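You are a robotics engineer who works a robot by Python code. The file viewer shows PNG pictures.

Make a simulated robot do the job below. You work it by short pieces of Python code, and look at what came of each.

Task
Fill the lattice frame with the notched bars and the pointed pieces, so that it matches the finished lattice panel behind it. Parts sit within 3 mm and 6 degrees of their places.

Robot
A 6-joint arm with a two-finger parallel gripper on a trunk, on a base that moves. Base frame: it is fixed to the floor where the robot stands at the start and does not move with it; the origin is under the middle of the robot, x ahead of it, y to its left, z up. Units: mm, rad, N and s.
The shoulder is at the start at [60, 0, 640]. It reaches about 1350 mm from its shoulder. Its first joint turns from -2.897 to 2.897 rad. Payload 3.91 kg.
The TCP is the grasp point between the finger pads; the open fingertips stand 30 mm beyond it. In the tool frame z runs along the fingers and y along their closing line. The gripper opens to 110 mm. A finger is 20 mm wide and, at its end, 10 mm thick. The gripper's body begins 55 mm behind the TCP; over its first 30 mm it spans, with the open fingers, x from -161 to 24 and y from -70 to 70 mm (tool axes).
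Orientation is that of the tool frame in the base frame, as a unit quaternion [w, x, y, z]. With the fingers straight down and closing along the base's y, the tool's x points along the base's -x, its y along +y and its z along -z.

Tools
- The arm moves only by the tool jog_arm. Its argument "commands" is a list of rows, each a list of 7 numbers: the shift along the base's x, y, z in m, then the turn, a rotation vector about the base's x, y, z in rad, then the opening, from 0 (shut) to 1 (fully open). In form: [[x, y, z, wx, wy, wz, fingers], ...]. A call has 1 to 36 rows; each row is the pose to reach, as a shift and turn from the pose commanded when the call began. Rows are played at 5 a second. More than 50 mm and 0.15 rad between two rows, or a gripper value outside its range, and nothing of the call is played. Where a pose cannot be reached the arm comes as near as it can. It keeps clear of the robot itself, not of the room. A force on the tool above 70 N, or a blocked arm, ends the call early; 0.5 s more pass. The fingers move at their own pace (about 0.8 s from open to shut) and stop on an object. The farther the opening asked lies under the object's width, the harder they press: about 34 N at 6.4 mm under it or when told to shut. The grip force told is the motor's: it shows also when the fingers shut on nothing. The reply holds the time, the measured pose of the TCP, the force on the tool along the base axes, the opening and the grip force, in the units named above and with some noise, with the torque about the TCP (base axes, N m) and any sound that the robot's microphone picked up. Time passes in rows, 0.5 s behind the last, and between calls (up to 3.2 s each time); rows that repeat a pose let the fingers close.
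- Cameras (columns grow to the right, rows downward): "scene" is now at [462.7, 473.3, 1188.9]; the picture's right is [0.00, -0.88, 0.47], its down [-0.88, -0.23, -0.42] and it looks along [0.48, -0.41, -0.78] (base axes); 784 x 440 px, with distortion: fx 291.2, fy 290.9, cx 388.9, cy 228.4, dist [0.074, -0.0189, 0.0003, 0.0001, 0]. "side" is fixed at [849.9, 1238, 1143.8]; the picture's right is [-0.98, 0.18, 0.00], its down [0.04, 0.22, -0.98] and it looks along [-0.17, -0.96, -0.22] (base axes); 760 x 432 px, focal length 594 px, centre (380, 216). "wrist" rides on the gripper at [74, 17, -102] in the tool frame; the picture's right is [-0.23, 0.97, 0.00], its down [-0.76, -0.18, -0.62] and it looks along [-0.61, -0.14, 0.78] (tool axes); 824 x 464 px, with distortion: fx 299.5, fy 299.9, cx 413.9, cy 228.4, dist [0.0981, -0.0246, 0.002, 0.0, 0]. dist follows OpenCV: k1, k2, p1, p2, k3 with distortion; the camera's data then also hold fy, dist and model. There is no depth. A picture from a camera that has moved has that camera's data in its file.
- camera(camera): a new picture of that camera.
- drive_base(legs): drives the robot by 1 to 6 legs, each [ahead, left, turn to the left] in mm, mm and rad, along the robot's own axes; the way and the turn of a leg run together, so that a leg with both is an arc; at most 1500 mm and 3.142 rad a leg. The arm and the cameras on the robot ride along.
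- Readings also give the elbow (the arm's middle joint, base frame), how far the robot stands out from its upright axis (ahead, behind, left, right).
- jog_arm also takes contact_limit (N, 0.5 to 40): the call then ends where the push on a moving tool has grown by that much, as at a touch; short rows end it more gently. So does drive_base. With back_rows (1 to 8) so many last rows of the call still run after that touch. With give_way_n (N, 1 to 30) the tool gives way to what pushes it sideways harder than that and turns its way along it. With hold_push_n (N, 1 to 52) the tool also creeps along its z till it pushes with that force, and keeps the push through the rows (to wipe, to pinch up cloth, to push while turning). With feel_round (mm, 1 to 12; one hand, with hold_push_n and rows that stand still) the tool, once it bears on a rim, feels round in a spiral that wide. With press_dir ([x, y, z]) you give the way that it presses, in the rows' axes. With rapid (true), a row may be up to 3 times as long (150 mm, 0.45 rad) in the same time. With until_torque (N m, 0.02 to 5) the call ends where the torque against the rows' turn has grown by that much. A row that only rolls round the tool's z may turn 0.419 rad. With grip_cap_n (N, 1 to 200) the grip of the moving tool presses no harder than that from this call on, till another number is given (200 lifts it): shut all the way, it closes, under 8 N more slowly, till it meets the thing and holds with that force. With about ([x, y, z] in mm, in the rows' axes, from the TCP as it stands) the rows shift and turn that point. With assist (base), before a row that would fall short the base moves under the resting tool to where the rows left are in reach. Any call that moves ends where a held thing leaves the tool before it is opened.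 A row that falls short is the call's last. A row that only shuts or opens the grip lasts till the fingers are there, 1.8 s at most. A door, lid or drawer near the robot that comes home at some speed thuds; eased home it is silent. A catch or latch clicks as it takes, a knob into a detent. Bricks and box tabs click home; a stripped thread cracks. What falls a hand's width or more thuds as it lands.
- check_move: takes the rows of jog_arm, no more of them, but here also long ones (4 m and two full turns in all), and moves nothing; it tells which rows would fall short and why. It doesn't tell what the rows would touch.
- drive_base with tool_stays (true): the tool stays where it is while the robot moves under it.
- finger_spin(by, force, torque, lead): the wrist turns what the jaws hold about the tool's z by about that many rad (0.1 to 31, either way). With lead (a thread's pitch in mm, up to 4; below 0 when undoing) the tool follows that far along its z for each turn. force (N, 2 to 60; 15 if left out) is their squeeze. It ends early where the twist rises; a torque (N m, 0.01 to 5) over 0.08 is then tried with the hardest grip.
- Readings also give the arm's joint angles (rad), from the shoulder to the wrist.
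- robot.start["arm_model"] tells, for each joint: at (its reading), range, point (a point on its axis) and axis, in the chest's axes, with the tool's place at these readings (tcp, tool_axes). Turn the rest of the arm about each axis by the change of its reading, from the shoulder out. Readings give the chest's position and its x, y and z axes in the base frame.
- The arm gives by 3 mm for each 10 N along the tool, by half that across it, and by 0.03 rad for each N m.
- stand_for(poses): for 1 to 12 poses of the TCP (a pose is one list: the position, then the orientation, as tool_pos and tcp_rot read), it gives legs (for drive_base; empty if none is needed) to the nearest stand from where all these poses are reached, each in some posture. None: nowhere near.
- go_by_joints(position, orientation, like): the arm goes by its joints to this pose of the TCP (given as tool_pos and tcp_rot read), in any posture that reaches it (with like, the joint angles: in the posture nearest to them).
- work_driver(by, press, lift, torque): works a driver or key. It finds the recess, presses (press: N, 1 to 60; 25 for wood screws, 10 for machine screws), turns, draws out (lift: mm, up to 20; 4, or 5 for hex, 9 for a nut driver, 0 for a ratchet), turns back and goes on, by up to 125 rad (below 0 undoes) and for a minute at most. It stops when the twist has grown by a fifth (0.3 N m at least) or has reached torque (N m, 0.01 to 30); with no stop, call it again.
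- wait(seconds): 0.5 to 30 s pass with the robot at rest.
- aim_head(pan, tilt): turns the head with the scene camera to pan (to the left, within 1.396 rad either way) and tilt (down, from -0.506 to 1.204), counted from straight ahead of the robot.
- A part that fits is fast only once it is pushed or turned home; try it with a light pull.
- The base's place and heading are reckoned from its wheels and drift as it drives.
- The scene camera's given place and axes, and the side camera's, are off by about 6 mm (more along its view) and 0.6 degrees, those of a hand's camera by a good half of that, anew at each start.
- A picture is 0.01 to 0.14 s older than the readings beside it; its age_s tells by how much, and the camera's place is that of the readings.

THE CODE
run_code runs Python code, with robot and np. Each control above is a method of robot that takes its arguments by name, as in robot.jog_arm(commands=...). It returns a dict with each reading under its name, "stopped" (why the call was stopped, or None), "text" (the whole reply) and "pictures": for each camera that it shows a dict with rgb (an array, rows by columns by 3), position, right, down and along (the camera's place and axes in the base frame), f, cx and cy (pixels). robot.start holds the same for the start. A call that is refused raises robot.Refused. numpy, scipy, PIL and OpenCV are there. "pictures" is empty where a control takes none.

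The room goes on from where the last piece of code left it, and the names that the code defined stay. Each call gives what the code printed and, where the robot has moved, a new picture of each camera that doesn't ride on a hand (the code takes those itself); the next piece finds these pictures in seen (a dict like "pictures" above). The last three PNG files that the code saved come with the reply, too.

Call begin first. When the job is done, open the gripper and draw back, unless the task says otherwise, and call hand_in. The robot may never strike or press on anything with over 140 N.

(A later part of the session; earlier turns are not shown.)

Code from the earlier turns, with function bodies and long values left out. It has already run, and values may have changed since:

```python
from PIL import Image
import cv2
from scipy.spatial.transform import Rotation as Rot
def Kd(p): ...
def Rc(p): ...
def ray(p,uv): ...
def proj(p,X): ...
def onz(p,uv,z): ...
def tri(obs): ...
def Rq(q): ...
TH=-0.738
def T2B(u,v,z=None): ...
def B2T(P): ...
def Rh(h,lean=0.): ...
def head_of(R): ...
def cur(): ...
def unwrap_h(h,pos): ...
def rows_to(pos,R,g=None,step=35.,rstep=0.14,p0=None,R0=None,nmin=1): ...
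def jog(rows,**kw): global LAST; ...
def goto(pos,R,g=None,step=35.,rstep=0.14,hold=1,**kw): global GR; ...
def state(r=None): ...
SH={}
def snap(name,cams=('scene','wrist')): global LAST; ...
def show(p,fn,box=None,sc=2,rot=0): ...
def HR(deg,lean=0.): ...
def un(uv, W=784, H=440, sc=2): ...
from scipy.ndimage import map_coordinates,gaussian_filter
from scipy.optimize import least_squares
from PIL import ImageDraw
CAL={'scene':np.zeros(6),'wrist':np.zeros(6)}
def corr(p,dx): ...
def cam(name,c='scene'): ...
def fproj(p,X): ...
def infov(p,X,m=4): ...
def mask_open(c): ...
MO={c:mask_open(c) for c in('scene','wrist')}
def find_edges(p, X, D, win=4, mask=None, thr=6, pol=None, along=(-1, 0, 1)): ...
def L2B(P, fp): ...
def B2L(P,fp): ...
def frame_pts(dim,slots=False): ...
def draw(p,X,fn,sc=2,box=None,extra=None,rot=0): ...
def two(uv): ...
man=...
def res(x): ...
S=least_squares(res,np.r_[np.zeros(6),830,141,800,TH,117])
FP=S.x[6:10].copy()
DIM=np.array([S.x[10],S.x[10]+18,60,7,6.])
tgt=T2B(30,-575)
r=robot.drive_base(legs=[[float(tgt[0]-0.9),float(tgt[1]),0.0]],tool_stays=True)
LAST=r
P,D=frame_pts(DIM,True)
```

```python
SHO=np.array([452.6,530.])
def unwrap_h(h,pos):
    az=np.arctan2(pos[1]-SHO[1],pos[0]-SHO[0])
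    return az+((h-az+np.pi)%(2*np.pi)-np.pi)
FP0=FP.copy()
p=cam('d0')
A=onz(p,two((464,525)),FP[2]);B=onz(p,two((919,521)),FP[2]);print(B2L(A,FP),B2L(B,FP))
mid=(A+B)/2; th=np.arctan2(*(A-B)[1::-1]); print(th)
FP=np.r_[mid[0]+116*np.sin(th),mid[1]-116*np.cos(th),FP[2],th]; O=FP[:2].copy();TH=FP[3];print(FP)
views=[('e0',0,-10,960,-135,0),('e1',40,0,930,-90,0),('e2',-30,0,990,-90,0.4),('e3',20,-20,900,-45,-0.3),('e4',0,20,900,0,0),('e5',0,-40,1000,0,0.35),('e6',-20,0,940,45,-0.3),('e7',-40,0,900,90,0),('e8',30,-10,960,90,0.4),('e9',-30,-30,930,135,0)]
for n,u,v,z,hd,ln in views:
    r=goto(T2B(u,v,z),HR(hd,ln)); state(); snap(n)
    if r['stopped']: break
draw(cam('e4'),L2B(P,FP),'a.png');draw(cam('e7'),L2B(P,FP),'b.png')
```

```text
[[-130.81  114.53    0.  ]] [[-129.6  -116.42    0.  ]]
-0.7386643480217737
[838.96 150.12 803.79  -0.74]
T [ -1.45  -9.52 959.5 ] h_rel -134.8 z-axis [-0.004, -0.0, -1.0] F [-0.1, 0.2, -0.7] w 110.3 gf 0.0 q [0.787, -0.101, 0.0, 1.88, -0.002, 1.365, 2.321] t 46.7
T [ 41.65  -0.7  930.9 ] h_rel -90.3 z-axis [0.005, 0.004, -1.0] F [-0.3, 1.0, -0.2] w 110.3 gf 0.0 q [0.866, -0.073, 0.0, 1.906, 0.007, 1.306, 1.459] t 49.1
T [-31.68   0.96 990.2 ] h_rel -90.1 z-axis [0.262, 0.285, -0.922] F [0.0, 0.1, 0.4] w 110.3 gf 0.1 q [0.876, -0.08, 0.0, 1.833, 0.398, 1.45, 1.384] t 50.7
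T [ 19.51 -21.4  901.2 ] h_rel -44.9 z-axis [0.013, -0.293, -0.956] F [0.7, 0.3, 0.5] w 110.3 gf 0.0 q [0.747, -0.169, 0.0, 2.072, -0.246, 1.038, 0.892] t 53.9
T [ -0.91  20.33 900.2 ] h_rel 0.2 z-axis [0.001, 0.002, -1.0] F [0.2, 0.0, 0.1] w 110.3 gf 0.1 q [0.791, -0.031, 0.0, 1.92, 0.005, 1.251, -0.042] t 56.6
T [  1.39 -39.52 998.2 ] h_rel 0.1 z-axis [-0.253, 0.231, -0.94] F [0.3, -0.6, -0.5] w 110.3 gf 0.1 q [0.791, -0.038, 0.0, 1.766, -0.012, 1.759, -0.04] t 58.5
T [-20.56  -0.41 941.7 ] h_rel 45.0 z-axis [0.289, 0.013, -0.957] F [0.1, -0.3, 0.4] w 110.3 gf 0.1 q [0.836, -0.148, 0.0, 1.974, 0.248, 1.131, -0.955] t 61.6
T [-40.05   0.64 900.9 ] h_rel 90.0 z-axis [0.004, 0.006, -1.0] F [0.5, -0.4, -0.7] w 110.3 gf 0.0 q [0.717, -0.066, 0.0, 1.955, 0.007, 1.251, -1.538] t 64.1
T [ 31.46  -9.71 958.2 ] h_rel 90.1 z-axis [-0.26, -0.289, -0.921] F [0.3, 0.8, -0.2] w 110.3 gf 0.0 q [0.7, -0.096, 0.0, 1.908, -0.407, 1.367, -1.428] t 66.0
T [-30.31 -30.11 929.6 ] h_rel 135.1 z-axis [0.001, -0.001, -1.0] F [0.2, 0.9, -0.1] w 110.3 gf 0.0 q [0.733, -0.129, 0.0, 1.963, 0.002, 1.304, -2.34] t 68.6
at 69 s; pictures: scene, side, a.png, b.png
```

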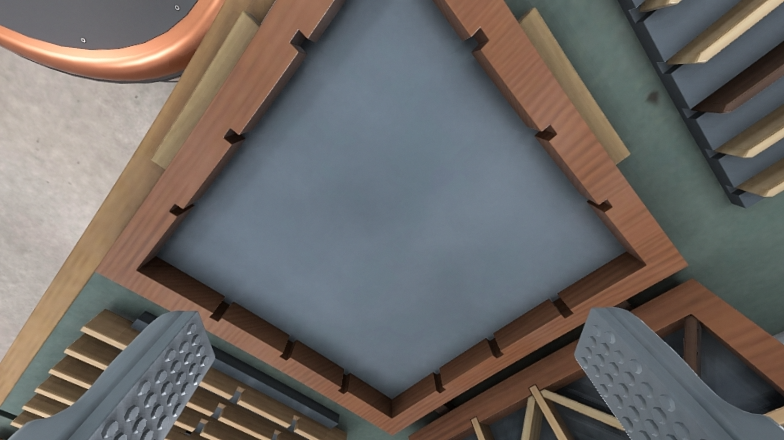

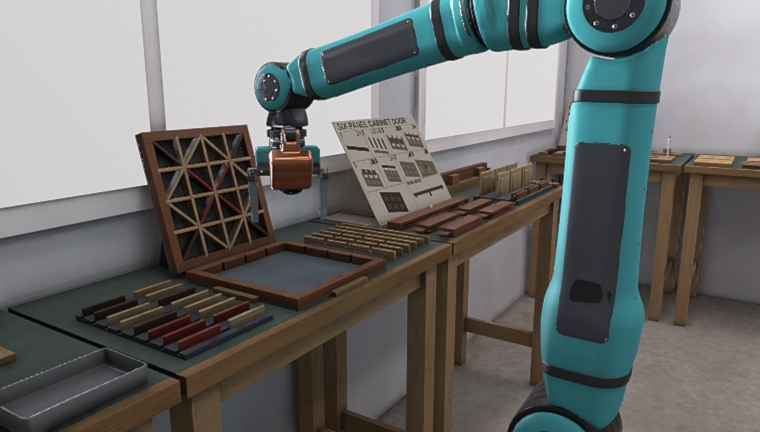

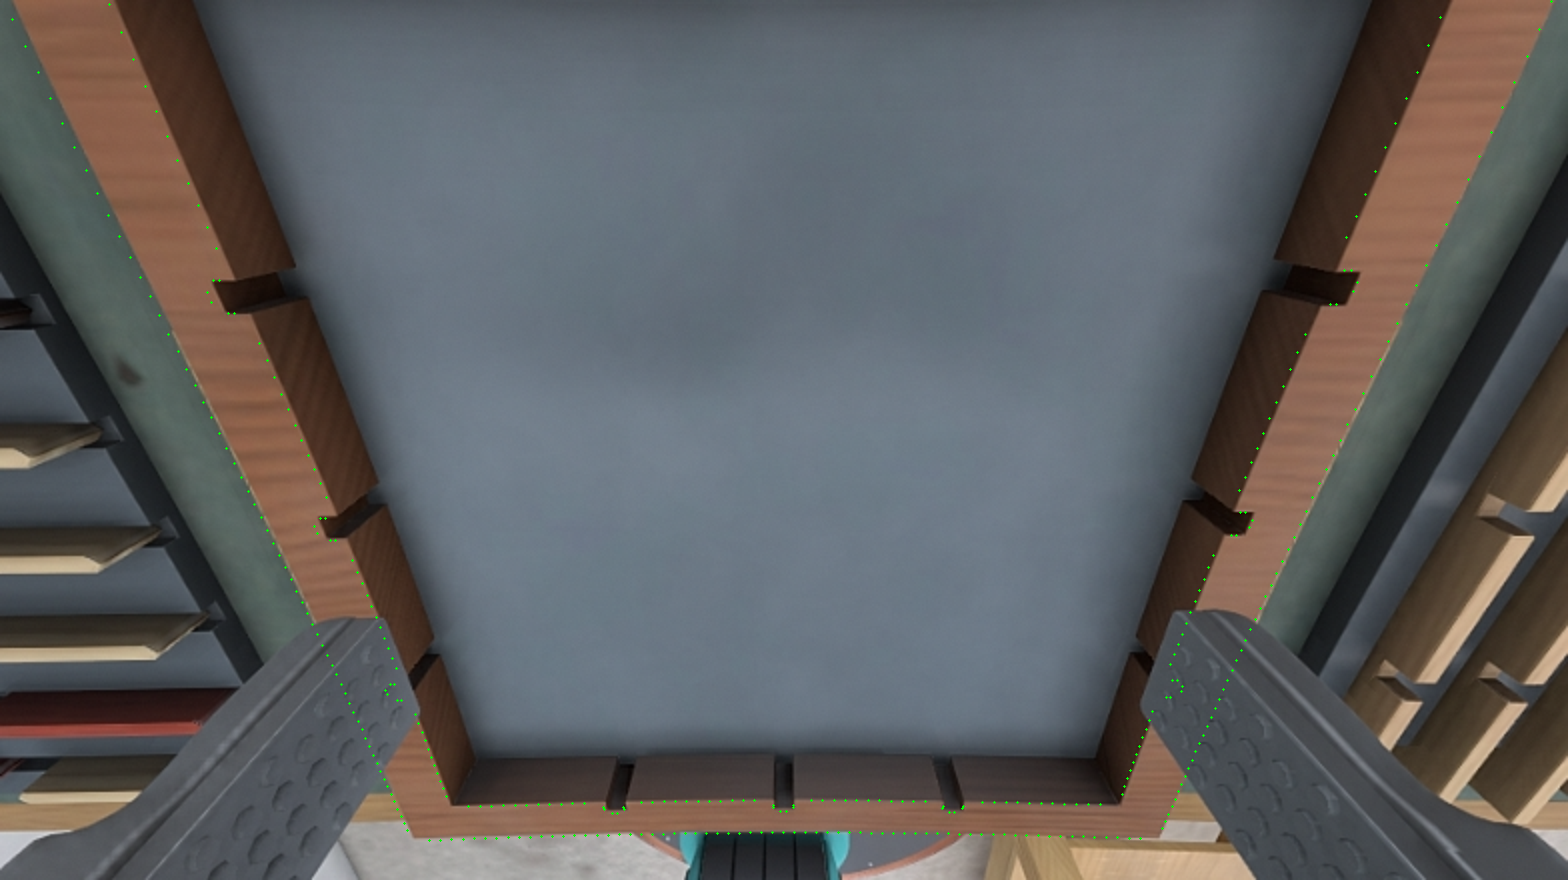

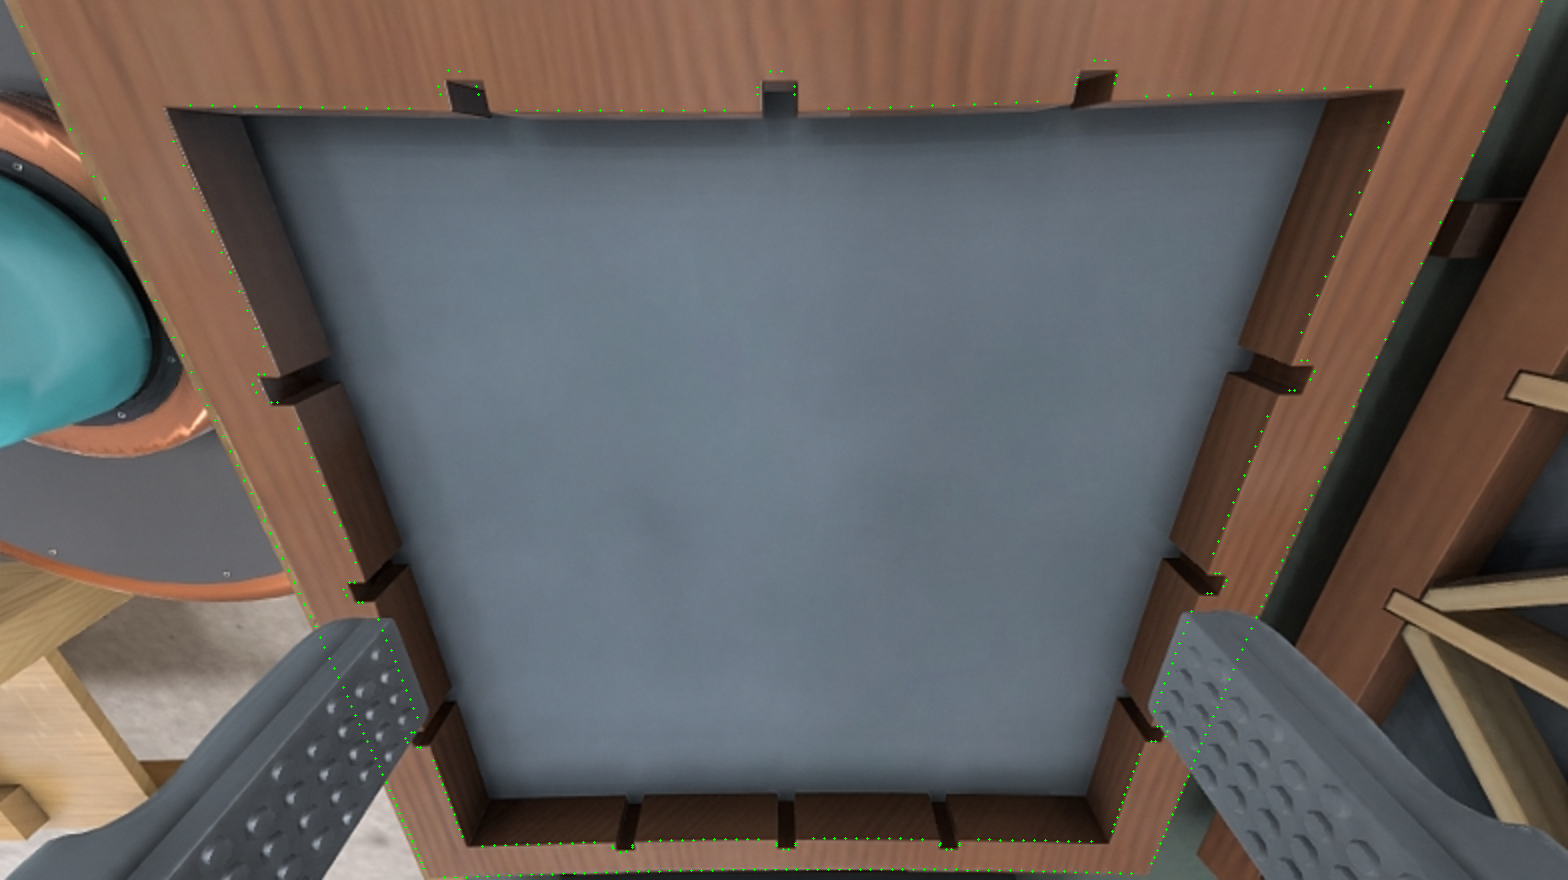

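```python
N0=['s0','m0','s1','c135','c90','c45','c0','c-45','c-90'];N1=['d0']+['e%d'%i for i in range(10)]
def L2Bt(P,fp,t): 
    P=P.copy();P[:,2]+=1e-3*(t[0]*P[:,0]+t[1]*P[:,1]);return L2B(P,fp)
def unpack(x): return dict(scene=x[:6],wrist=x[6:12]),[x[12:16],x[16:20]],x[20:25],[x[25:27],x[27:29]]
x=np.r_[CAL['scene'],CAL['wrist'],FP0,FP,DIM,0,0,0,0]
def gather(x,win,cams,slots):
    cal,fps,dim,ts=unpack(x);P,D=frame_pts(dim,slots);obs=[]
    for n in N0+N1:
        k=int(n in N1)
        for c in cams:
            p=corr(SH[n][c],cal[c]);X=L2Bt(P,fps[k],ts[k]);DD=L2B(D,fps[k])-fps[k][:3]
            i,m,nn=find_edges(p,X,DD,win[c],MO[c])
            if len(i): obs.append((n,c,k,i,m,nn))
    return obs
def resid(x,obs,slots,parts=False):
    cal,fps,dim,ts=unpack(x);P,D=frame_pts(dim,slots);o=[]
    for n,c,k,i,m,nn in obs:
        o.append(((fproj(corr(SH[n][c],cal[c]),L2Bt(P[i],fps[k],ts[k]))-m)*nn).sum(1))
    if parts: return o
    return np.r_[np.concatenate(o),x[:12]/50,x[25:29]/5,(x[22:25]-[60,7,6])/20]
for win,cams,slots,fs in (({'scene':4},['scene'],False,.5),({'scene':2.5,'wrist':9},['scene','wrist'],False,1.),({'scene':2,'wrist':4},['scene','wrist'],False,.5),({'scene':2,'wrist':2},['scene','wrist'],True,.3),({'scene':1.5,'wrist':1.5},['scene','wrist'],True,.25)):
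    obs=gather(x,win,cams,slots)
    S=least_squares(resid,x,args=(obs,slots),loss='soft_l1',f_scale=fs,x_scale='jac',max_nfev=25);x=S.x
    print(len(S.fun),np.median(abs(S.fun)),unpack(x))
for (n,c,k,i,m,nn),rr in zip(obs,resid(x,obs,True,True)): print(n,c,len(i),'%.2f'%np.median(abs(rr)),end=' | ')
XC=x.copy()
```

```text
6116 0.16819775905355686 ({'scene': array([ 0.15, -2.18, -5.17, -0.78, -1.7 , 10.57]), 'wrist': array([ 0., -0.,  0.,  0.,  0.,  0.])}, [array([829.53, 139.68, 802.7 ,  -0.74]), array([838.96, 149.35, 802.68,  -0.74])], array([116.98, 134.86,  60.  ,   7.  ,   6.  ]), [array([ 0.04, -0.2 ]), array([ 0.27, -0.17])])
10109 0.4429027888885054 ({'scene': array([ 0.05, -2.13, -5.05, -0.27, -1.37, 10.51]), 'wrist': array([ 0.04,  3.82, -0.38, 12.14,  5.9 ,  2.33])}, [array([829.26, 139.76, 802.5 ,  -0.74]), array([838.71, 149.51, 802.47,  -0.74])], array([116.94, 134.96,  60.  ,   7.  ,   6.  ]), [array([-0.09,  0.2 ]), array([0.45, 0.97])])
9812 0.3152321301660137 ({'scene': array([ 0.1 , -2.23, -4.94, -0.52, -1.59, 10.78]), 'wrist': array([-0.66,  3.74, -0.88, 11.58,  8.61,  3.23])}, [array([829.32, 139.73, 802.34,  -0.74]), array([838.79, 149.45, 802.36,  -0.74])], array([117.  , 134.91,  60.  ,   7.  ,   6.  ]), [array([-0.09,  0.68]), array([0.4 , 0.77])])
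10925 0.23566973428942517 ({'scene': array([ 0.17, -2.18, -5.17, -0.81, -1.8 , 10.77]), 'wrist': array([-1.55,  3.69, -1.34, 11.51, 11.37,  5.16])}, [array([829.44, 139.68, 802.59,  -0.74]), array([838.87, 149.38, 802.6 ,  -0.74])], array([117.02, 134.89,  59.98,   6.92,   5.07]), [array([-0. ,  0.2]), array([0.35, 0.42])])
10450 0.1983226834842325 ({'scene': array([ 0.18, -2.16, -5.21, -0.9 , -1.83, 10.83]), 'wrist': array([-2.78,  3.58, -1.6 , 11.4 , 14.73,  7.33])}, [array([829.5 , 139.67, 802.71,  -0.74]), array([838.92, 149.37, 802.71,  -0.74])], array([117.  , 134.83,  59.96,   6.91,   5.  ]), [array([0.06, 0.11]), array([0.45, 0.25])])
s0 scene 463 0.21 | s0 wrist 107 0.20 | m0 scene 203 0.12 | m0 wrist 189 1.07 | s1 scene 348 0.13 | s1 wrist 182 0.46 | c135 scene 449 0.18 | c135 wrist 83 0.81 | c90 scene 494 0.13 | c90 wrist 29 1.07 | c45 scene 437 0.14 | c45 wrist 159 0.61 | c0 scene 436 0.23 | c0 wrist 130 0.51 | c-45 scene 418 0.14 | c-45 wrist 260 0.58 | c-90 scene 491 0.14 | c-90 wrist 206 0.51 | d0 scene 321 0.16 | d0 wrist 228 0.26 | e0 scene 377 0.12 | e0 wrist 264 0.28 | e1 scene 448 0.15 | e1 wrist 200 0.50 | e2 scene 229 0.12 | e2 wrist 196 0.88 | e3 scene 246 0.13 | e3 wrist 185 0.42 | e4 scene 283 0.13 | e4 wrist 215 0.45 | e5 scene 238 0.10 | e5 wrist 202 0.95 | e6 scene 357 0.14 | e6 wrist 82 1.06 | e7 scene 327 0.15 | e7 wrist 86 0.35 | e8 scene 258 0.11 | e8 wrist 109 0.56 | e9 scene 424 0.12 | e9 wrist 72 0.96 |
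at 69 s; pictures: none, as the robot has not moved
```

```python
manw=[('s0',(-117,-117),(668,233)),('s0',(117,-117),(1012,149)),('s0',(-60,-119.5),(749,218)),('s0',(0,-119.5),(835,197)),('s0',(60,-119.5),(925,174)),('s0',(119.5,-60),(1017,36)),('s0',(-119.5,-60),(631,142)),('s0',(-119.5,0),(580,21)),
('c-90',(117,-117),(657,404)),('c-90',(119.5,-60),(755,386)),('c-90',(119.5,0),(861,364)),('c-90',(119.5,60),(973,342)),('c-90',(60,-119.5),(604,311)),('c-90',(0,-119.5),(538,183)),('c-90',(-60,-119.5),(448,8)),('c-90',(60,119.5),(1104,196)),('c-90',(0,119.5),(1117,24))]
f0=x[12:16]
S=least_squares(lambda d:np.r_[np.concatenate([fproj(corr(SH[n]['wrist'],d),L2B(np.array([[a,b,0.]]),f0))[0]-two(uv) for n,(a,b),uv in manw]),d[:3]/10,d[3:]/20],np.zeros(6));print(S.x,np.std(S.fun))
x[6:12]=S.x
for win,fs in (({'scene':1.5,'wrist':3},.5),({'scene':1.5,'wrist':2.5},.3),({'scene':1.5,'wrist':2},.25)):
    obs=gather(x,win,['scene','wrist'],True)
    S=least_squares(resid,x,args=(obs,True),loss='soft_l1',f_scale=fs,x_scale='jac',max_nfev=25);x=S.x
    print(len(S.fun),np.median(abs(S.fun)),unpack(x))
for (n,c,k,i,m,nn),rr in zip(obs,resid(x,obs,True,True)): print(n,c,len(i),'%.2f'%np.median(abs(rr)),end=' | ')
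cal,fps,DIM,ts=unpack(x);CAL.update({k:v.copy() for k,v in cal.items()});FP=fps[1].copy();P,D=frame_pts(DIM,True)
draw(cam('e4','wrist'),L2B(P,FP),'a.png');draw(cam('e2','wrist'),L2B(P,FP),'b.png')
```

```text
[  7.39   1.28  -4.35   2.56 -11.8   -5.41] 0.5870481158495755
11252 0.25894334079955666 ({'scene': array([ 0.15, -2.25, -5.09, -0.79, -1.68, 10.62]), 'wrist': array([ 4.75,  2.65, -3.03,  7.76, -4.92, -1.51])}, [array([829.43, 139.68, 802.44,  -0.74]), array([838.89, 149.37, 802.46,  -0.74])], array([117.06, 134.93,  60.  ,   6.88,   4.99]), [array([ 0.  , -0.03]), array([0.49, 0.28])])
11068 0.23497847896672952 ({'scene': array([ 0.18, -2.23, -5.08, -0.82, -1.82, 10.8 ]), 'wrist': array([ 2.28,  3.07, -2.16,  9.61,  1.8 ,  2.06])}, [array([829.46, 139.67, 802.5 ,  -0.74]), array([838.89, 149.36, 802.51,  -0.74])], array([117.02, 134.88,  59.98,   6.9 ,   4.99]), [array([-0.17, -0.03]), array([0.4 , 0.39])])
10884 0.21917470865917055 ({'scene': array([ 0.18, -2.22, -5.08, -0.84, -1.83, 10.83]), 'wrist': array([ 1.33,  3.16, -1.99, 10.19,  4.3 ,  3.71])}, [array([829.48, 139.67, 802.54,  -0.74]), array([838.91, 149.35, 802.54,  -0.74])], array([117.  , 134.86,  59.98,   6.9 ,   4.99]), [array([-0.09,  0.11]), array([0.32, 0.3 ])])
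s0 scene 462 0.20 | s0 wrist 181 0.63 | m0 scene 203 0.13 | m0 wrist 226 1.08 | s1 scene 348 0.13 | s1 wrist 176 1.00 | c135 scene 449 0.18 | c135 wrist 104 1.12 | c90 scene 493 0.14 | c90 wrist 117 1.57 | c45 scene 437 0.15 | c45 wrist 185 0.68 | c0 scene 435 0.24 | c0 wrist 131 0.31 | c-45 scene 418 0.15 | c-45 wrist 276 0.36 | c-90 scene 491 0.15 | c-90 wrist 240 0.42 | d0 scene 322 0.17 | d0 wrist 228 0.29 | e0 scene 376 0.13 | e0 wrist 264 0.33 | e1 scene 448 0.15 | e1 wrist 170 0.77 | e2 scene 226 0.14 | e2 wrist 239 0.84 | e3 scene 246 0.14 | e3 wrist 254 0.48 | e4 scene 283 0.14 | e4 wrist 180 0.72 | e5 scene 239 0.10 | e5 wrist 224 1.09 | e6 scene 357 0.17 | e6 wrist 116 0.75 | e7 scene 326 0.15 | e7 wrist 101 0.74 | e8 scene 259 0.12 | e8 wrist 117 0.64 | e9 scene 425 0.12 | e9 wrist 93 1.59 |
at 69 s; pictures: a.png, b.png
```

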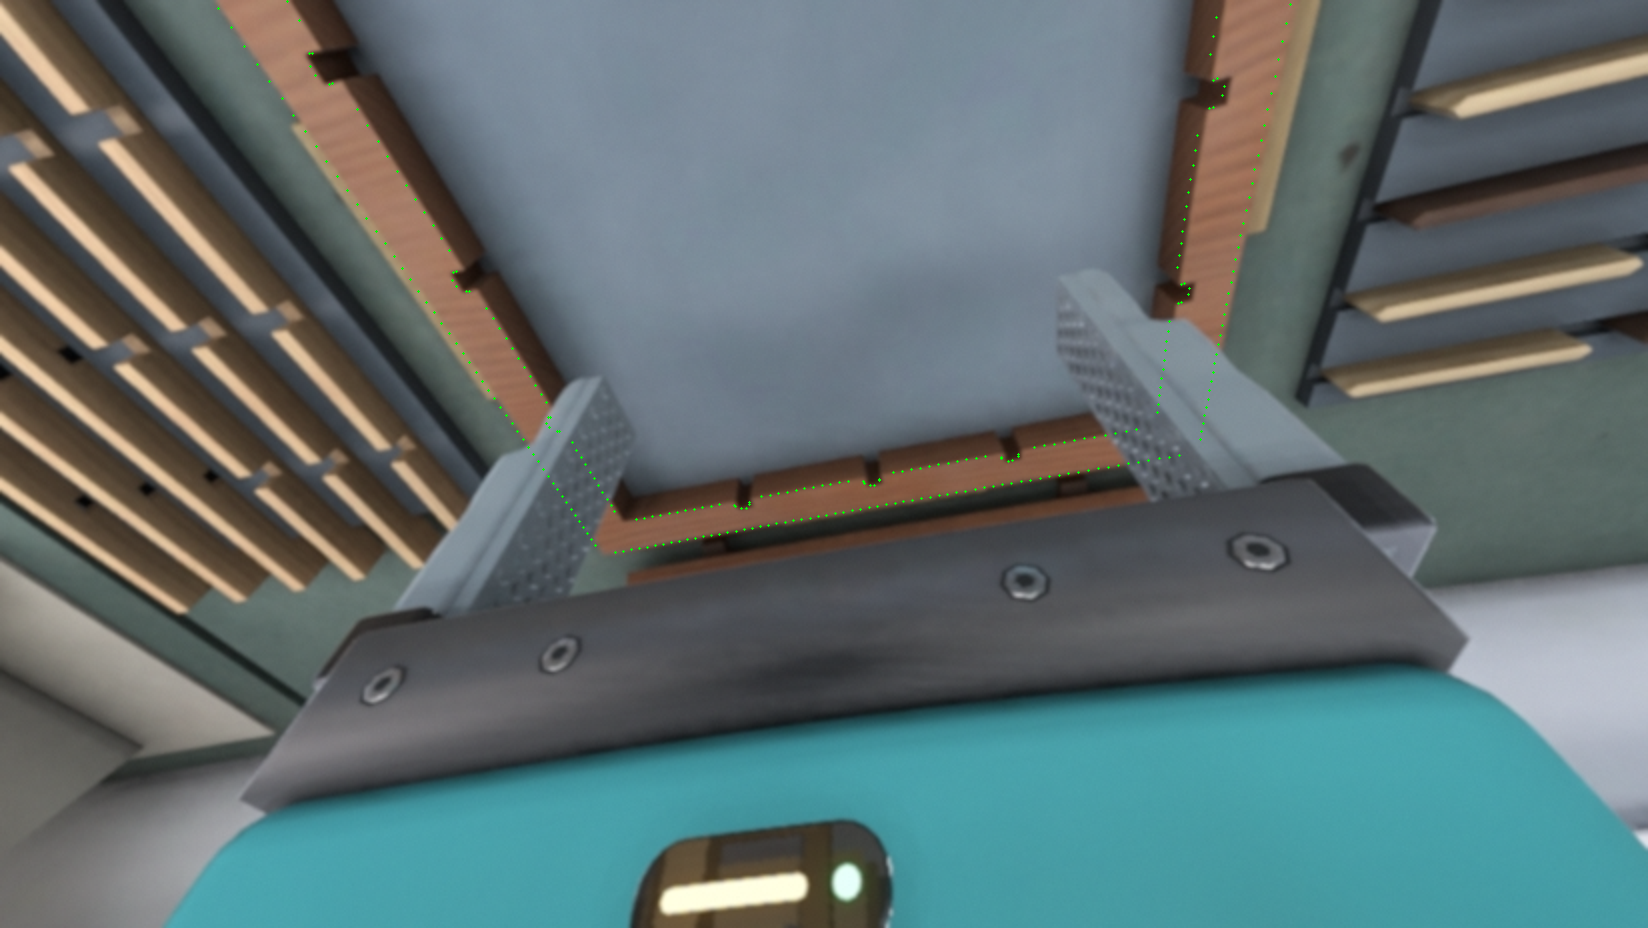

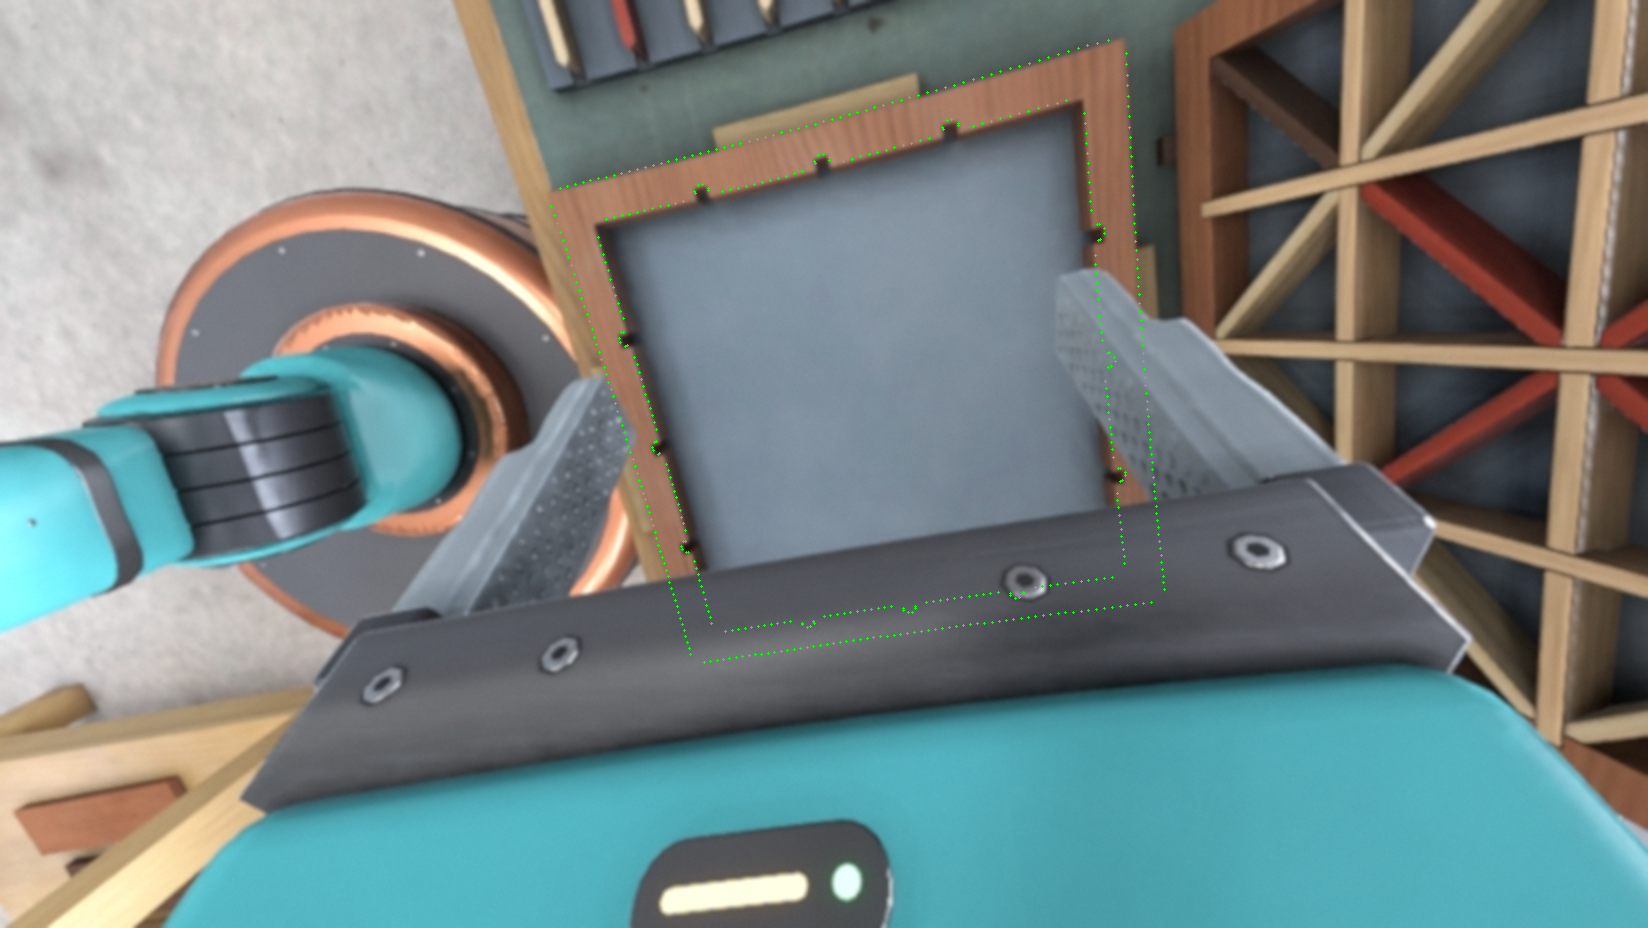

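```python
for n in N0+N1:
    d=SH[n];Rt=Rq(d['r']['tcp_rot']);pt=np.array(d['r']['tool_pos']);a=d['scene'];b=d['wrist']
    if n=='s0': Ra0=Rt.T@Rc(a);Rb0=Rt.T@Rc(b);Rab0=Rc(a).T@Rc(b)
    print(n.ljust(5),'sc',Rt.T@(a['position']-pt),Rot.from_matrix(Rt.T@Rc(a)@Ra0.T).as_rotvec()*1e3,'wr',Rt.T@(b['position']-pt),Rot.from_matrix(Rt.T@Rc(b)@Rb0.T).as_rotvec()*1e3,'rel',Rc(a).T@(b['position']-a['position']),Rot.from_matrix(Rc(a).T@Rc(b)@Rab0.T).as_rotvec()*1e3)
```

```text
s0    sc [-62.56   0.11 -34.62] [0. 0. 0.] wr [  74.12   17.87 -102.87] [0. 0. 0.] rel [-17.46 152.8    0.91] [0. 0. 0.]
m0    sc [-63.56   0.17 -32.25] [-1.59  0.94 -0.32] wr [  74.12   16.63 -101.66] [-1.65 -0.51 -0.34] rel [-16.31 154.2    0.49] [ 1.45 -0.05 -0.05]
s1    sc [-63.12   0.23 -33.61] [-0.89 -0.58 -2.97] wr [  74.29   16.52 -102.37] [-0.46 -0.9  -3.38] rel [-16.45 153.64   0.69] [ 0.32  0.57 -0.17]
c135  sc [-63.96  -0.48 -32.48] [-1.06 -0.62 -0.33] wr [ 74.19  18.28 -99.89] [-2.36 -1.83  0.17] rel [-18.56 153.72   2.25] [ 1.21 -1.39 -0.14]
c90   sc [-63.33   0.68 -34.02] [-0.77  0.57  0.05] wr [  75.28   20.81 -102.65] [-0.63 -0.52  0.54] rel [-19.87 154.7    1.55] [ 1.09 -0.1   0.5 ]
c45   sc [-62.81   0.59 -32.52] [-0.19  0.33 -3.24] wr [  76.64   17.64 -102.08] [-0.96 -0.26 -2.86] rel [-17.2  155.82   1.02] [ 0.58 -0.86 -0.02]
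c0    sc [-63.97   0.03 -32.69] [-0.17  2.7  -0.64] wr [  76.3    16.33 -101.7 ] [0.17 2.75 0.43] rel [-16.08 156.34   2.27] [-0.04 -0.18  1.11]
c-45  sc [-64.85  -0.7  -33.4 ] [-1.85 -0.32 -0.31] wr [  73.51   15.36 -102.6 ] [-1.13 -1.88  0.04] rel [-15.92 154.71   0.8 ] [1.57 0.48 0.63]
c-90  sc [-63.73  -0.06 -33.26] [-1.7   1.62 -1.52] wr [  74.3    15.63 -102.76] [-1.29 -0.94 -2.09] rel [-15.72 154.53   0.67] [ 2.56  0.62 -0.33]
d0    sc [-64.42   0.34 -33.27] [-2.19  1.2  -1.26] wr [  73.79   16.56 -102.35] [-1.02 -1.52 -1.51] rel [-16.24 154.51   1.06] [2.73 1.15 0.3 ]
e0    sc [-64.69  -0.63 -34.04] [-0.93  1.45  0.57] wr [  74.08   15.93 -103.8 ] [-0.69 -0.28  0.7 ] rel [-16.24 155.35   0.75] [1.73 0.15 0.22]
e1    sc [-62.72   0.27 -32.9 ] [-1.6   0.49 -2.99] wr [  74.89   17.39 -101.82] [-1.48 -0.98 -3.44] rel [-17.33 153.88   0.8 ] [ 1.46  0.31 -0.34]
e2    sc [-63.86  -0.09 -33.1 ] [ 1.44  2.08 -4.  ] wr [  73.6    15.78 -102.91] [ 2.26  1.44 -3.71] rel [-16.01 154.16   0.15] [0.63 0.6  0.63]
e3    sc [-64.73   0.39 -32.31] [-1.46  0.14 -1.73] wr [  73.13   16.43 -101.49] [-0.11  0.38 -2.46] rel [-16.07 154.24   0.65] [-0.23  1.53 -0.04]
e4    sc [-63.8   -1.52 -32.8 ] [-2.2   0.17 -0.93] wr [  74.23   15.69 -102.04] [-1.71 -2.16 -1.55] rel [-17.17 154.42   0.69] [ 2.33  0.72 -0.33]
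e5    sc [-63.52  -0.1  -34.31] [-0.57  0.92 -1.35] wr [  75.04   17.07 -103.35] [-0.17  0.35 -1.18] rel [-17.09 154.81   1.2 ] [0.57 0.28 0.33]
e6    sc [-63.4    0.41 -33.3 ] [-1.67  0.29 -2.6 ] wr [  76.69   18.45 -102.13] [-1.09 -0.78 -3.11] rel [-18.21 156.05   1.99] [ 1.07  0.75 -0.19]
e7    sc [-63.97   0.39 -32.29] [-1.19  1.27 -1.13] wr [  72.92   18.52 -101.72] [-0.12 -0.16 -0.8 ] rel [-18.06 153.5    0.16] [1.44 0.8  0.78]
e8    sc [-64.01   0.07 -33.52] [-2.53 -0.46 -0.44] wr [  74.07   19.07 -101.84] [-1.28 -1.43 -0.35] rel [-18.93 154.06   1.45] [0.98 1.08 0.64]
e9    sc [-64.12   1.1  -33.2 ] [ 1.27  0.97 -3.19] wr [  73.91   19.16 -102.2 ] [ 2.23 -0.45 -2.97] rel [-18.11 154.3    0.95] [1.42 0.76 0.62]
at 69 s; pictures: none, as the robot has not moved
```

```python
AL=N0+N1
X_p=np.mean([Rq(SH[n]['r']['tcp_rot']).T@(SH[n]['scene']['position']-np.array(SH[n]['r']['tool_pos'])) for n in AL],0)
X_R=Rot.from_matrix([Rq(SH[n]['r']['tcp_rot']).T@Rc(SH[n]['scene']) for n in AL]).mean().as_matrix()
def tool_of(ps):
    R=Rc(ps)@X_R.T; return np.array(ps['position'])-R@X_p,R
W_p=np.mean([tool_of(SH[n]['scene'])[1].T@(SH[n]['wrist']['position']-tool_of(SH[n]['scene'])[0]) for n in AL],0)
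W_R=Rot.from_matrix([tool_of(SH[n]['scene'])[1].T@Rc(SH[n]['wrist']) for n in AL]).mean().as_matrix()
print(X_p,W_p)
def fixwrist(d):
    if 'wrist' in d:
        p,R=tool_of(d['scene']);w=dict(d['wrist']);w['position']=p+R@W_p;w['right'],w['down'],w['along']=(R@W_R).T;d['wrist']=w
for n in AL: fixwrist(SH[n])
S=least_squares(lambda d:np.r_[np.concatenate([fproj(corr(SH[n]['wrist'],d),L2B(np.array([[a,b,0.]]),f0))[0]-two(uv) for n,(a,b),uv in manw]),d[:3]/10,d[3:]/20],np.zeros(6));print(S.x,np.std(S.fun))
x[6:12]=S.x
for win,fs in (({'scene':1.5,'wrist':3},.5),({'scene':1.5,'wrist':2.5},.3),({'scene':1.5,'wrist':2},.25),({'scene':1.5,'wrist':1.5},.25)):
    obs=gather(x,win,['scene','wrist'],True)
    S=least_squares(resid,x,args=(obs,True),loss='soft_l1',f_scale=fs,x_scale='jac',max_nfev=25);x=S.x
print(len(S.fun),np.median(abs(S.fun)),unpack(x))
for (n,c,k,i,m,nn),rr in zip(obs,resid(x,obs,True,True)): print(n,c,len(i),'%.2f'%np.median(abs(rr)),end=' | ')
cal,fps,DIM,ts=unpack(x);CAL.update({k:v.copy() for k,v in cal.items()});FP=fps[1].copy();O=FP[:2].copy();TH=FP[3];print('\n',FP.tolist())
def snap(name,cams=('scene','wrist')):
    d={'r':{k:v for k,v in LAST.items() if k!='pictures'}}
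    for c in cams: d[c]=robot.camera(camera=c)['pictures'][c]
    fixwrist(d); d['tool']=tool_of(d['scene'])
    SH[name]=d
    return d
for n in AL: SH[n]['tool']=tool_of(SH[n]['scene'])
def incam(n,c):  # corrected camera expressed in the tool frame
    p=dict(cam(n,c));t,R=SH[n]['tool']
    p['position']=R.T@(p['position']-t)
    for k in('right','down','along'):p[k]=R.T@p[k]
    return p
print(incam('e4','scene')['position'],incam('e4','wrist')['position'])
print('stand0 tool-cam offsets in base',np.mean([SH[n]['tool'][0]-SH[n]['r']['tool_pos'] for n in N0],0),np.mean([SH[n]['tool'][0]-SH[n]['r']['tool_pos'] for n in N1],0))
F=np.array([(xx,sy*yy,zz) for sy in(-1,1) for yy in (55.1,) for xx in(-10,10) for zz in np.arange(30,-30,-2.)]+[(xx,sy*yy,30) for sy in(-1,1) for yy in np.arange(55.1,66,2) for xx in(-10,10)])
draw(incam('e8','scene'),F,'a.png');draw(incam('e4','wrist'),F,'b.png')
```

```text
[-63.76   0.06 -33.19] [  74.46   17.26 -102.21]
[ 1.83  2.4  -4.35  2.86  0.03  0.59] 0.5328790717441323
11827 0.23442862081375818 ({'scene': array([ 0.16, -2.2 , -5.  , -0.79, -1.7 , 10.63]), 'wrist': array([ 0.15,  3.07, -2.15,  7.35,  5.16,  1.9 ])}, [array([829.4 , 139.69, 802.54,  -0.74]), array([838.8 , 149.38, 802.56,  -0.74])], array([116.94, 134.81,  59.95,   6.86,   4.99]), [array([-0.05,  0.34]), array([0.36, 0.57])])
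s0 scene 462 0.17 | s0 wrist 196 0.32 | m0 scene 203 0.14 | m0 wrist 223 0.67 | s1 scene 347 0.17 | s1 wrist 186 0.46 | c135 scene 446 0.18 | c135 wrist 267 0.54 | c90 scene 493 0.17 | c90 wrist 224 0.54 | c45 scene 437 0.18 | c45 wrist 289 0.48 | c0 scene 436 0.27 | c0 wrist 226 0.32 | c-45 scene 417 0.14 | c-45 wrist 277 0.40 | c-90 scene 491 0.19 | c-90 wrist 241 0.30 | d0 scene 321 0.12 | d0 wrist 229 0.22 | e0 scene 374 0.13 | e0 wrist 264 0.49 | e1 scene 442 0.18 | e1 wrist 211 0.40 | e2 scene 229 0.20 | e2 wrist 235 0.59 | e3 scene 246 0.15 | e3 wrist 248 0.39 | e4 scene 282 0.16 | e4 wrist 212 0.52 | e5 scene 238 0.16 | e5 wrist 251 0.26 | e6 scene 357 0.24 | e6 wrist 247 0.50 | e7 scene 320 0.22 | e7 wrist 145 0.38 | e8 scene 260 0.13 | e8 wrist 198 0.29 | e9 scene 421 0.14 | e9 wrist 217 0.57 | 
 [838.7981809082498, 149.37574704561527, 802.5586177413563, -0.7407282341550251]
[-67.98  -0.1  -36.66] [  73.38   17.16 -105.81]
stand0 tool-cam offsets in base [-0.04 -0.25  0.03] [-0.22 -0.05  0.01]
at 69 s; pictures: a.png, b.png
```

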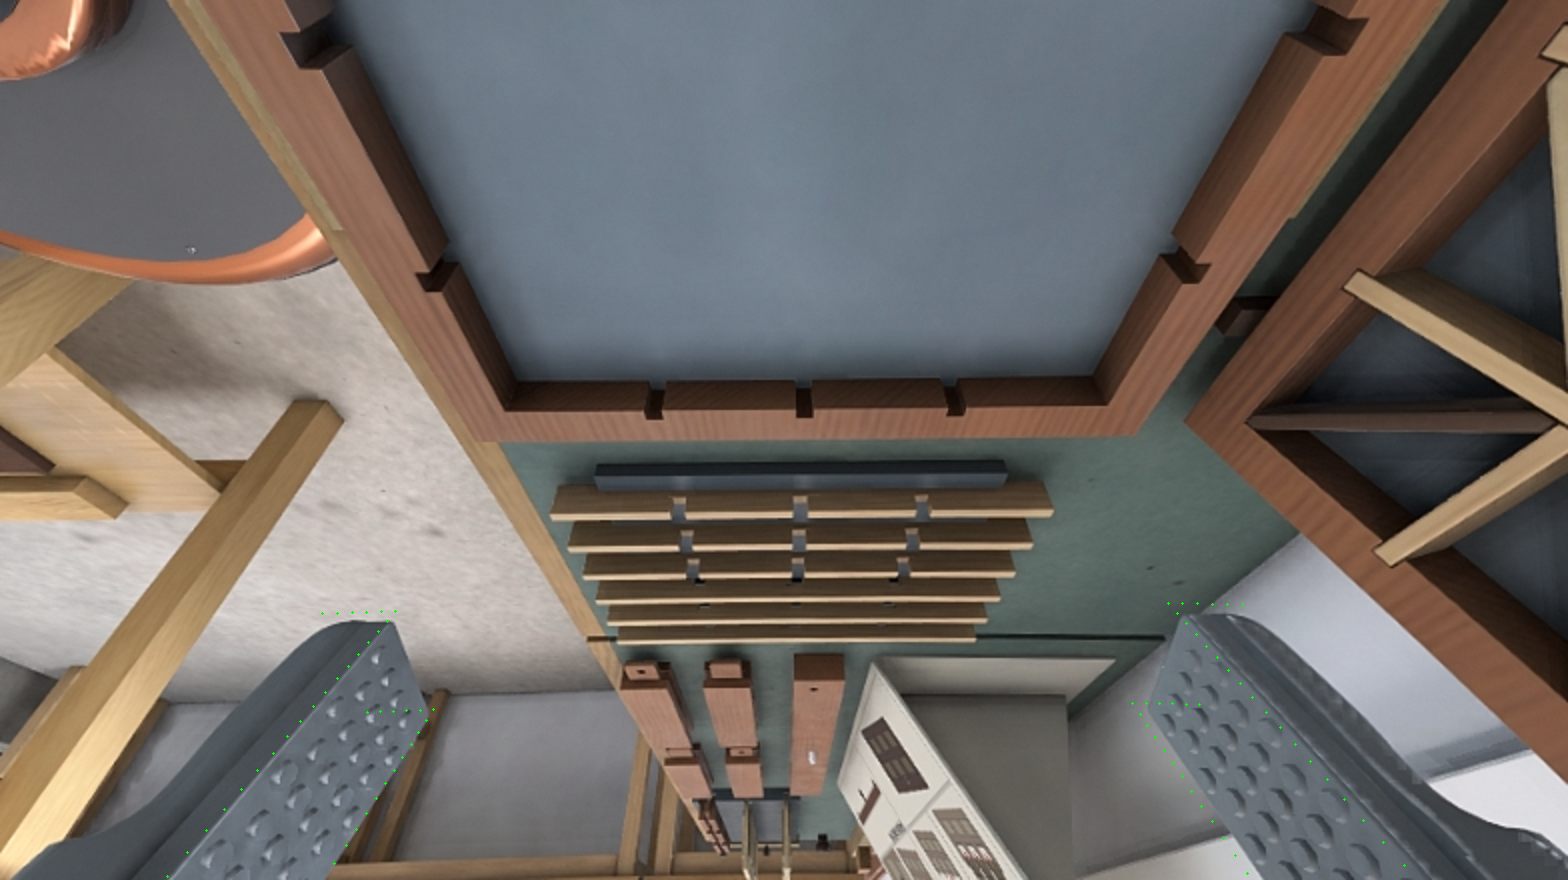

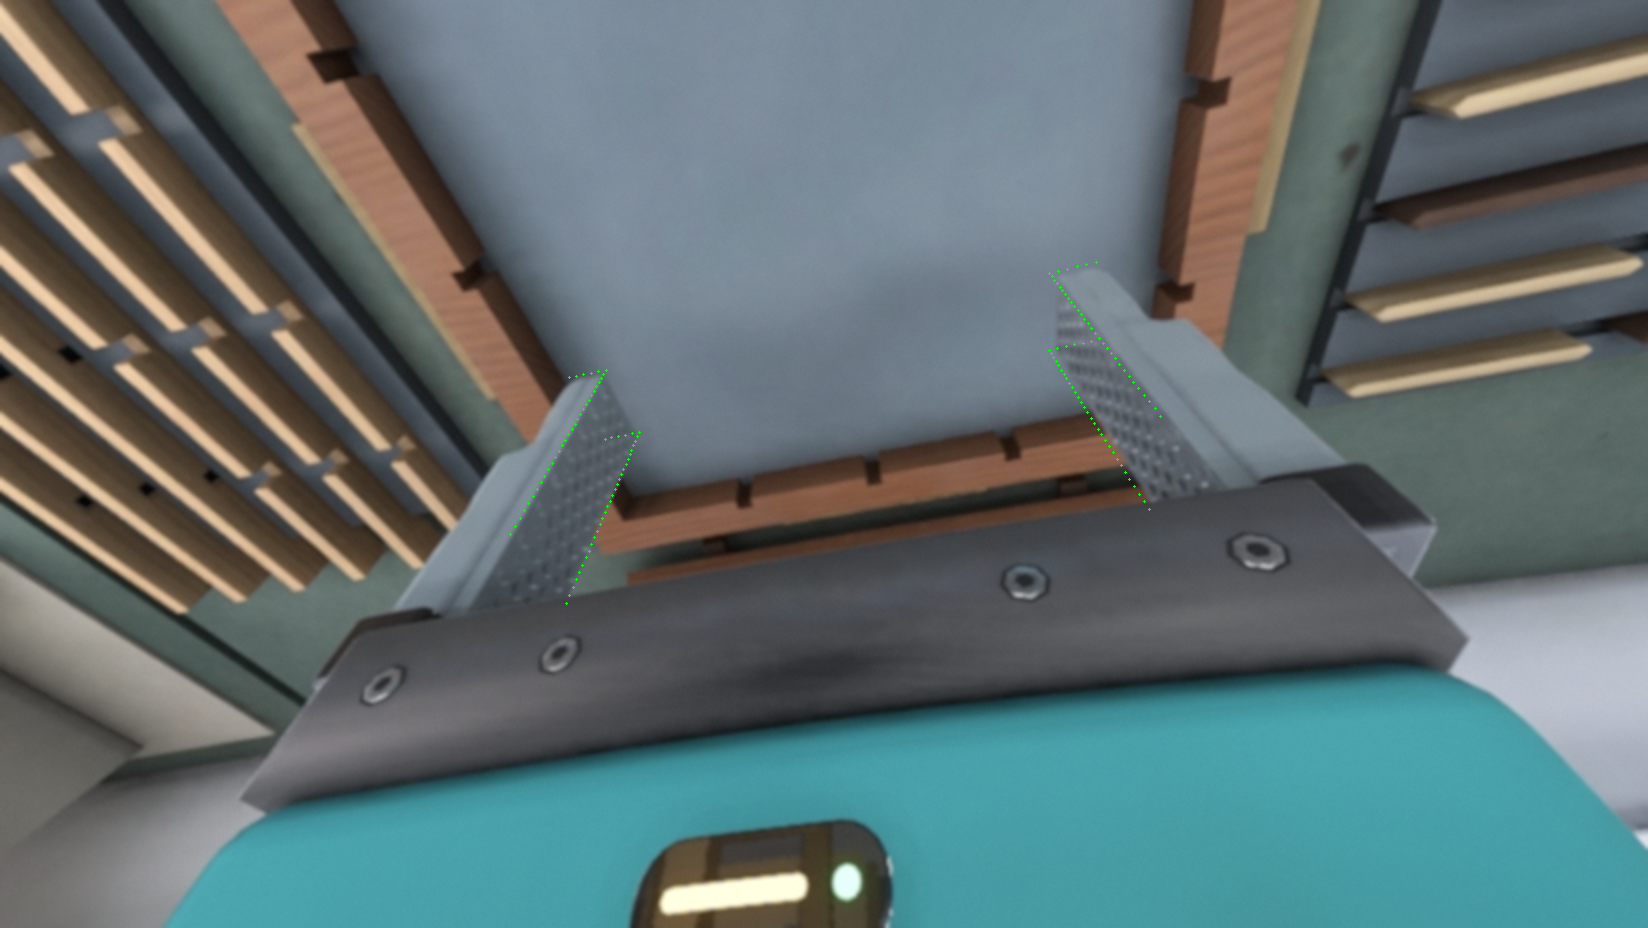

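```python
def corr(p,dx):
    R=Rc(p); q=dict(p)
    q['position']=np.array(p['position'])+R@dx[:3]
    R2=R@Rot.from_rotvec(dx[3:6]*1e-3).as_matrix()
    q['right'],q['down'],q['along']=R2.T
    if len(dx)>6:
        q['f']=p['f']+dx[6];q['fy']=p['fy']+dx[7];q['cx']=p['cx']+dx[8];q['cy']=p['cy']+dx[9]
        q['dist']=np.array(p['dist'])+1e-3*np.r_[dx[10],dx[11],0,0,0]
    return q
def unpack(x): return dict(scene=np.r_[x[:6],x[29:35]],wrist=np.r_[x[6:12],x[35:41]]),[x[12:16],x[16:20]],x[20:25],[x[25:27],x[27:29]]
def resid(x,obs,slots,parts=False):
    cal,fps,dim,ts=unpack(x);P,D=frame_pts(dim,slots);o=[]
    for n,c,k,i,m,nn in obs:
        o.append(((fproj(corr(SH[n][c],cal[c]),L2Bt(P[i],fps[k],ts[k]))-m)*nn).sum(1))
    if parts: return o
    return np.r_[np.concatenate(o),x[:12]/50,x[25:29]/5,(x[22:25]-[60,7,6])/20,x[29:]/10]
x=np.r_[x[:29],np.zeros(12)]
for win,fs in (({'scene':1.5,'wrist':2.5},.3),({'scene':1.5,'wrist':2},.25),({'scene':1.5,'wrist':1.5},.2)):
    obs=gather(x,win,['scene','wrist'],True)
    S=least_squares(resid,x,args=(obs,True),loss='soft_l1',f_scale=fs,x_scale='jac',max_nfev=25);x=S.x
print(len(S.fun),np.median(abs(S.fun)),unpack(x))
for (n,c,k,i,m,nn),rr in zip(obs,resid(x,obs,True,True)): print(n,c,len(i),'%.2f'%np.median(abs(rr)),end=' | ')
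cal,fps,DIM,ts=unpack(x);CAL.update({k:v.copy() for k,v in cal.items()});FP=fps[1].copy();O=FP[:2].copy();TH=FP[3];print('\n',FP.tolist())
print(incam('e4','scene')['position'],incam('e4','wrist')['position'])
draw(incam('e8','scene'),F,'a.png')
```

```text
11826 0.21476919264951425 ({'scene': array([ 0.06, -2.18, -5.06, -0.42, -2.39, 10.48,  0.05, -0.05, -0.46, -0.15, -0.32,  0.19]), 'wrist': array([ 0.32,  2.82, -0.78, 11.24,  6.71,  1.85, -1.15, -0.82,  0.71, -1.45, -1.71,  2.62])}, [array([829.44, 139.69, 802.6 ,  -0.74]), array([838.82, 149.37, 802.61,  -0.74])], array([116.97, 134.82,  59.96,   6.87,   4.99]), [array([0.08, 0.2 ]), array([0.17, 0.41])])
s0 scene 460 0.13 | s0 wrist 198 0.37 | m0 scene 203 0.14 | m0 wrist 225 0.67 | s1 scene 347 0.15 | s1 wrist 185 0.60 | c135 scene 449 0.20 | c135 wrist 267 0.48 | c90 scene 493 0.17 | c90 wrist 226 0.54 | c45 scene 432 0.15 | c45 wrist 288 0.46 | c0 scene 436 0.23 | c0 wrist 224 0.34 | c-45 scene 420 0.13 | c-45 wrist 275 0.43 | c-90 scene 492 0.14 | c-90 wrist 241 0.31 | d0 scene 324 0.12 | d0 wrist 232 0.23 | e0 scene 373 0.12 | e0 wrist 263 0.55 | e1 scene 443 0.17 | e1 wrist 210 0.38 | e2 scene 227 0.18 | e2 wrist 237 0.52 | e3 scene 247 0.18 | e3 wrist 254 0.30 | e4 scene 278 0.17 | e4 wrist 214 0.27 | e5 scene 239 0.13 | e5 wrist 251 0.27 | e6 scene 358 0.22 | e6 wrist 246 0.38 | e7 scene 325 0.16 | e7 wrist 145 0.47 | e8 scene 258 0.13 | e8 wrist 198 0.31 | e9 scene 421 0.13 | e9 wrist 191 0.52 | 
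 [838.8188719520386, 149.36740361903935, 802.606104587021, -0.7404396870256644]
[-67.99  -0.01 -36.72] [  72.71   17.18 -104.58]
at 69 s; pictures: a.png
```

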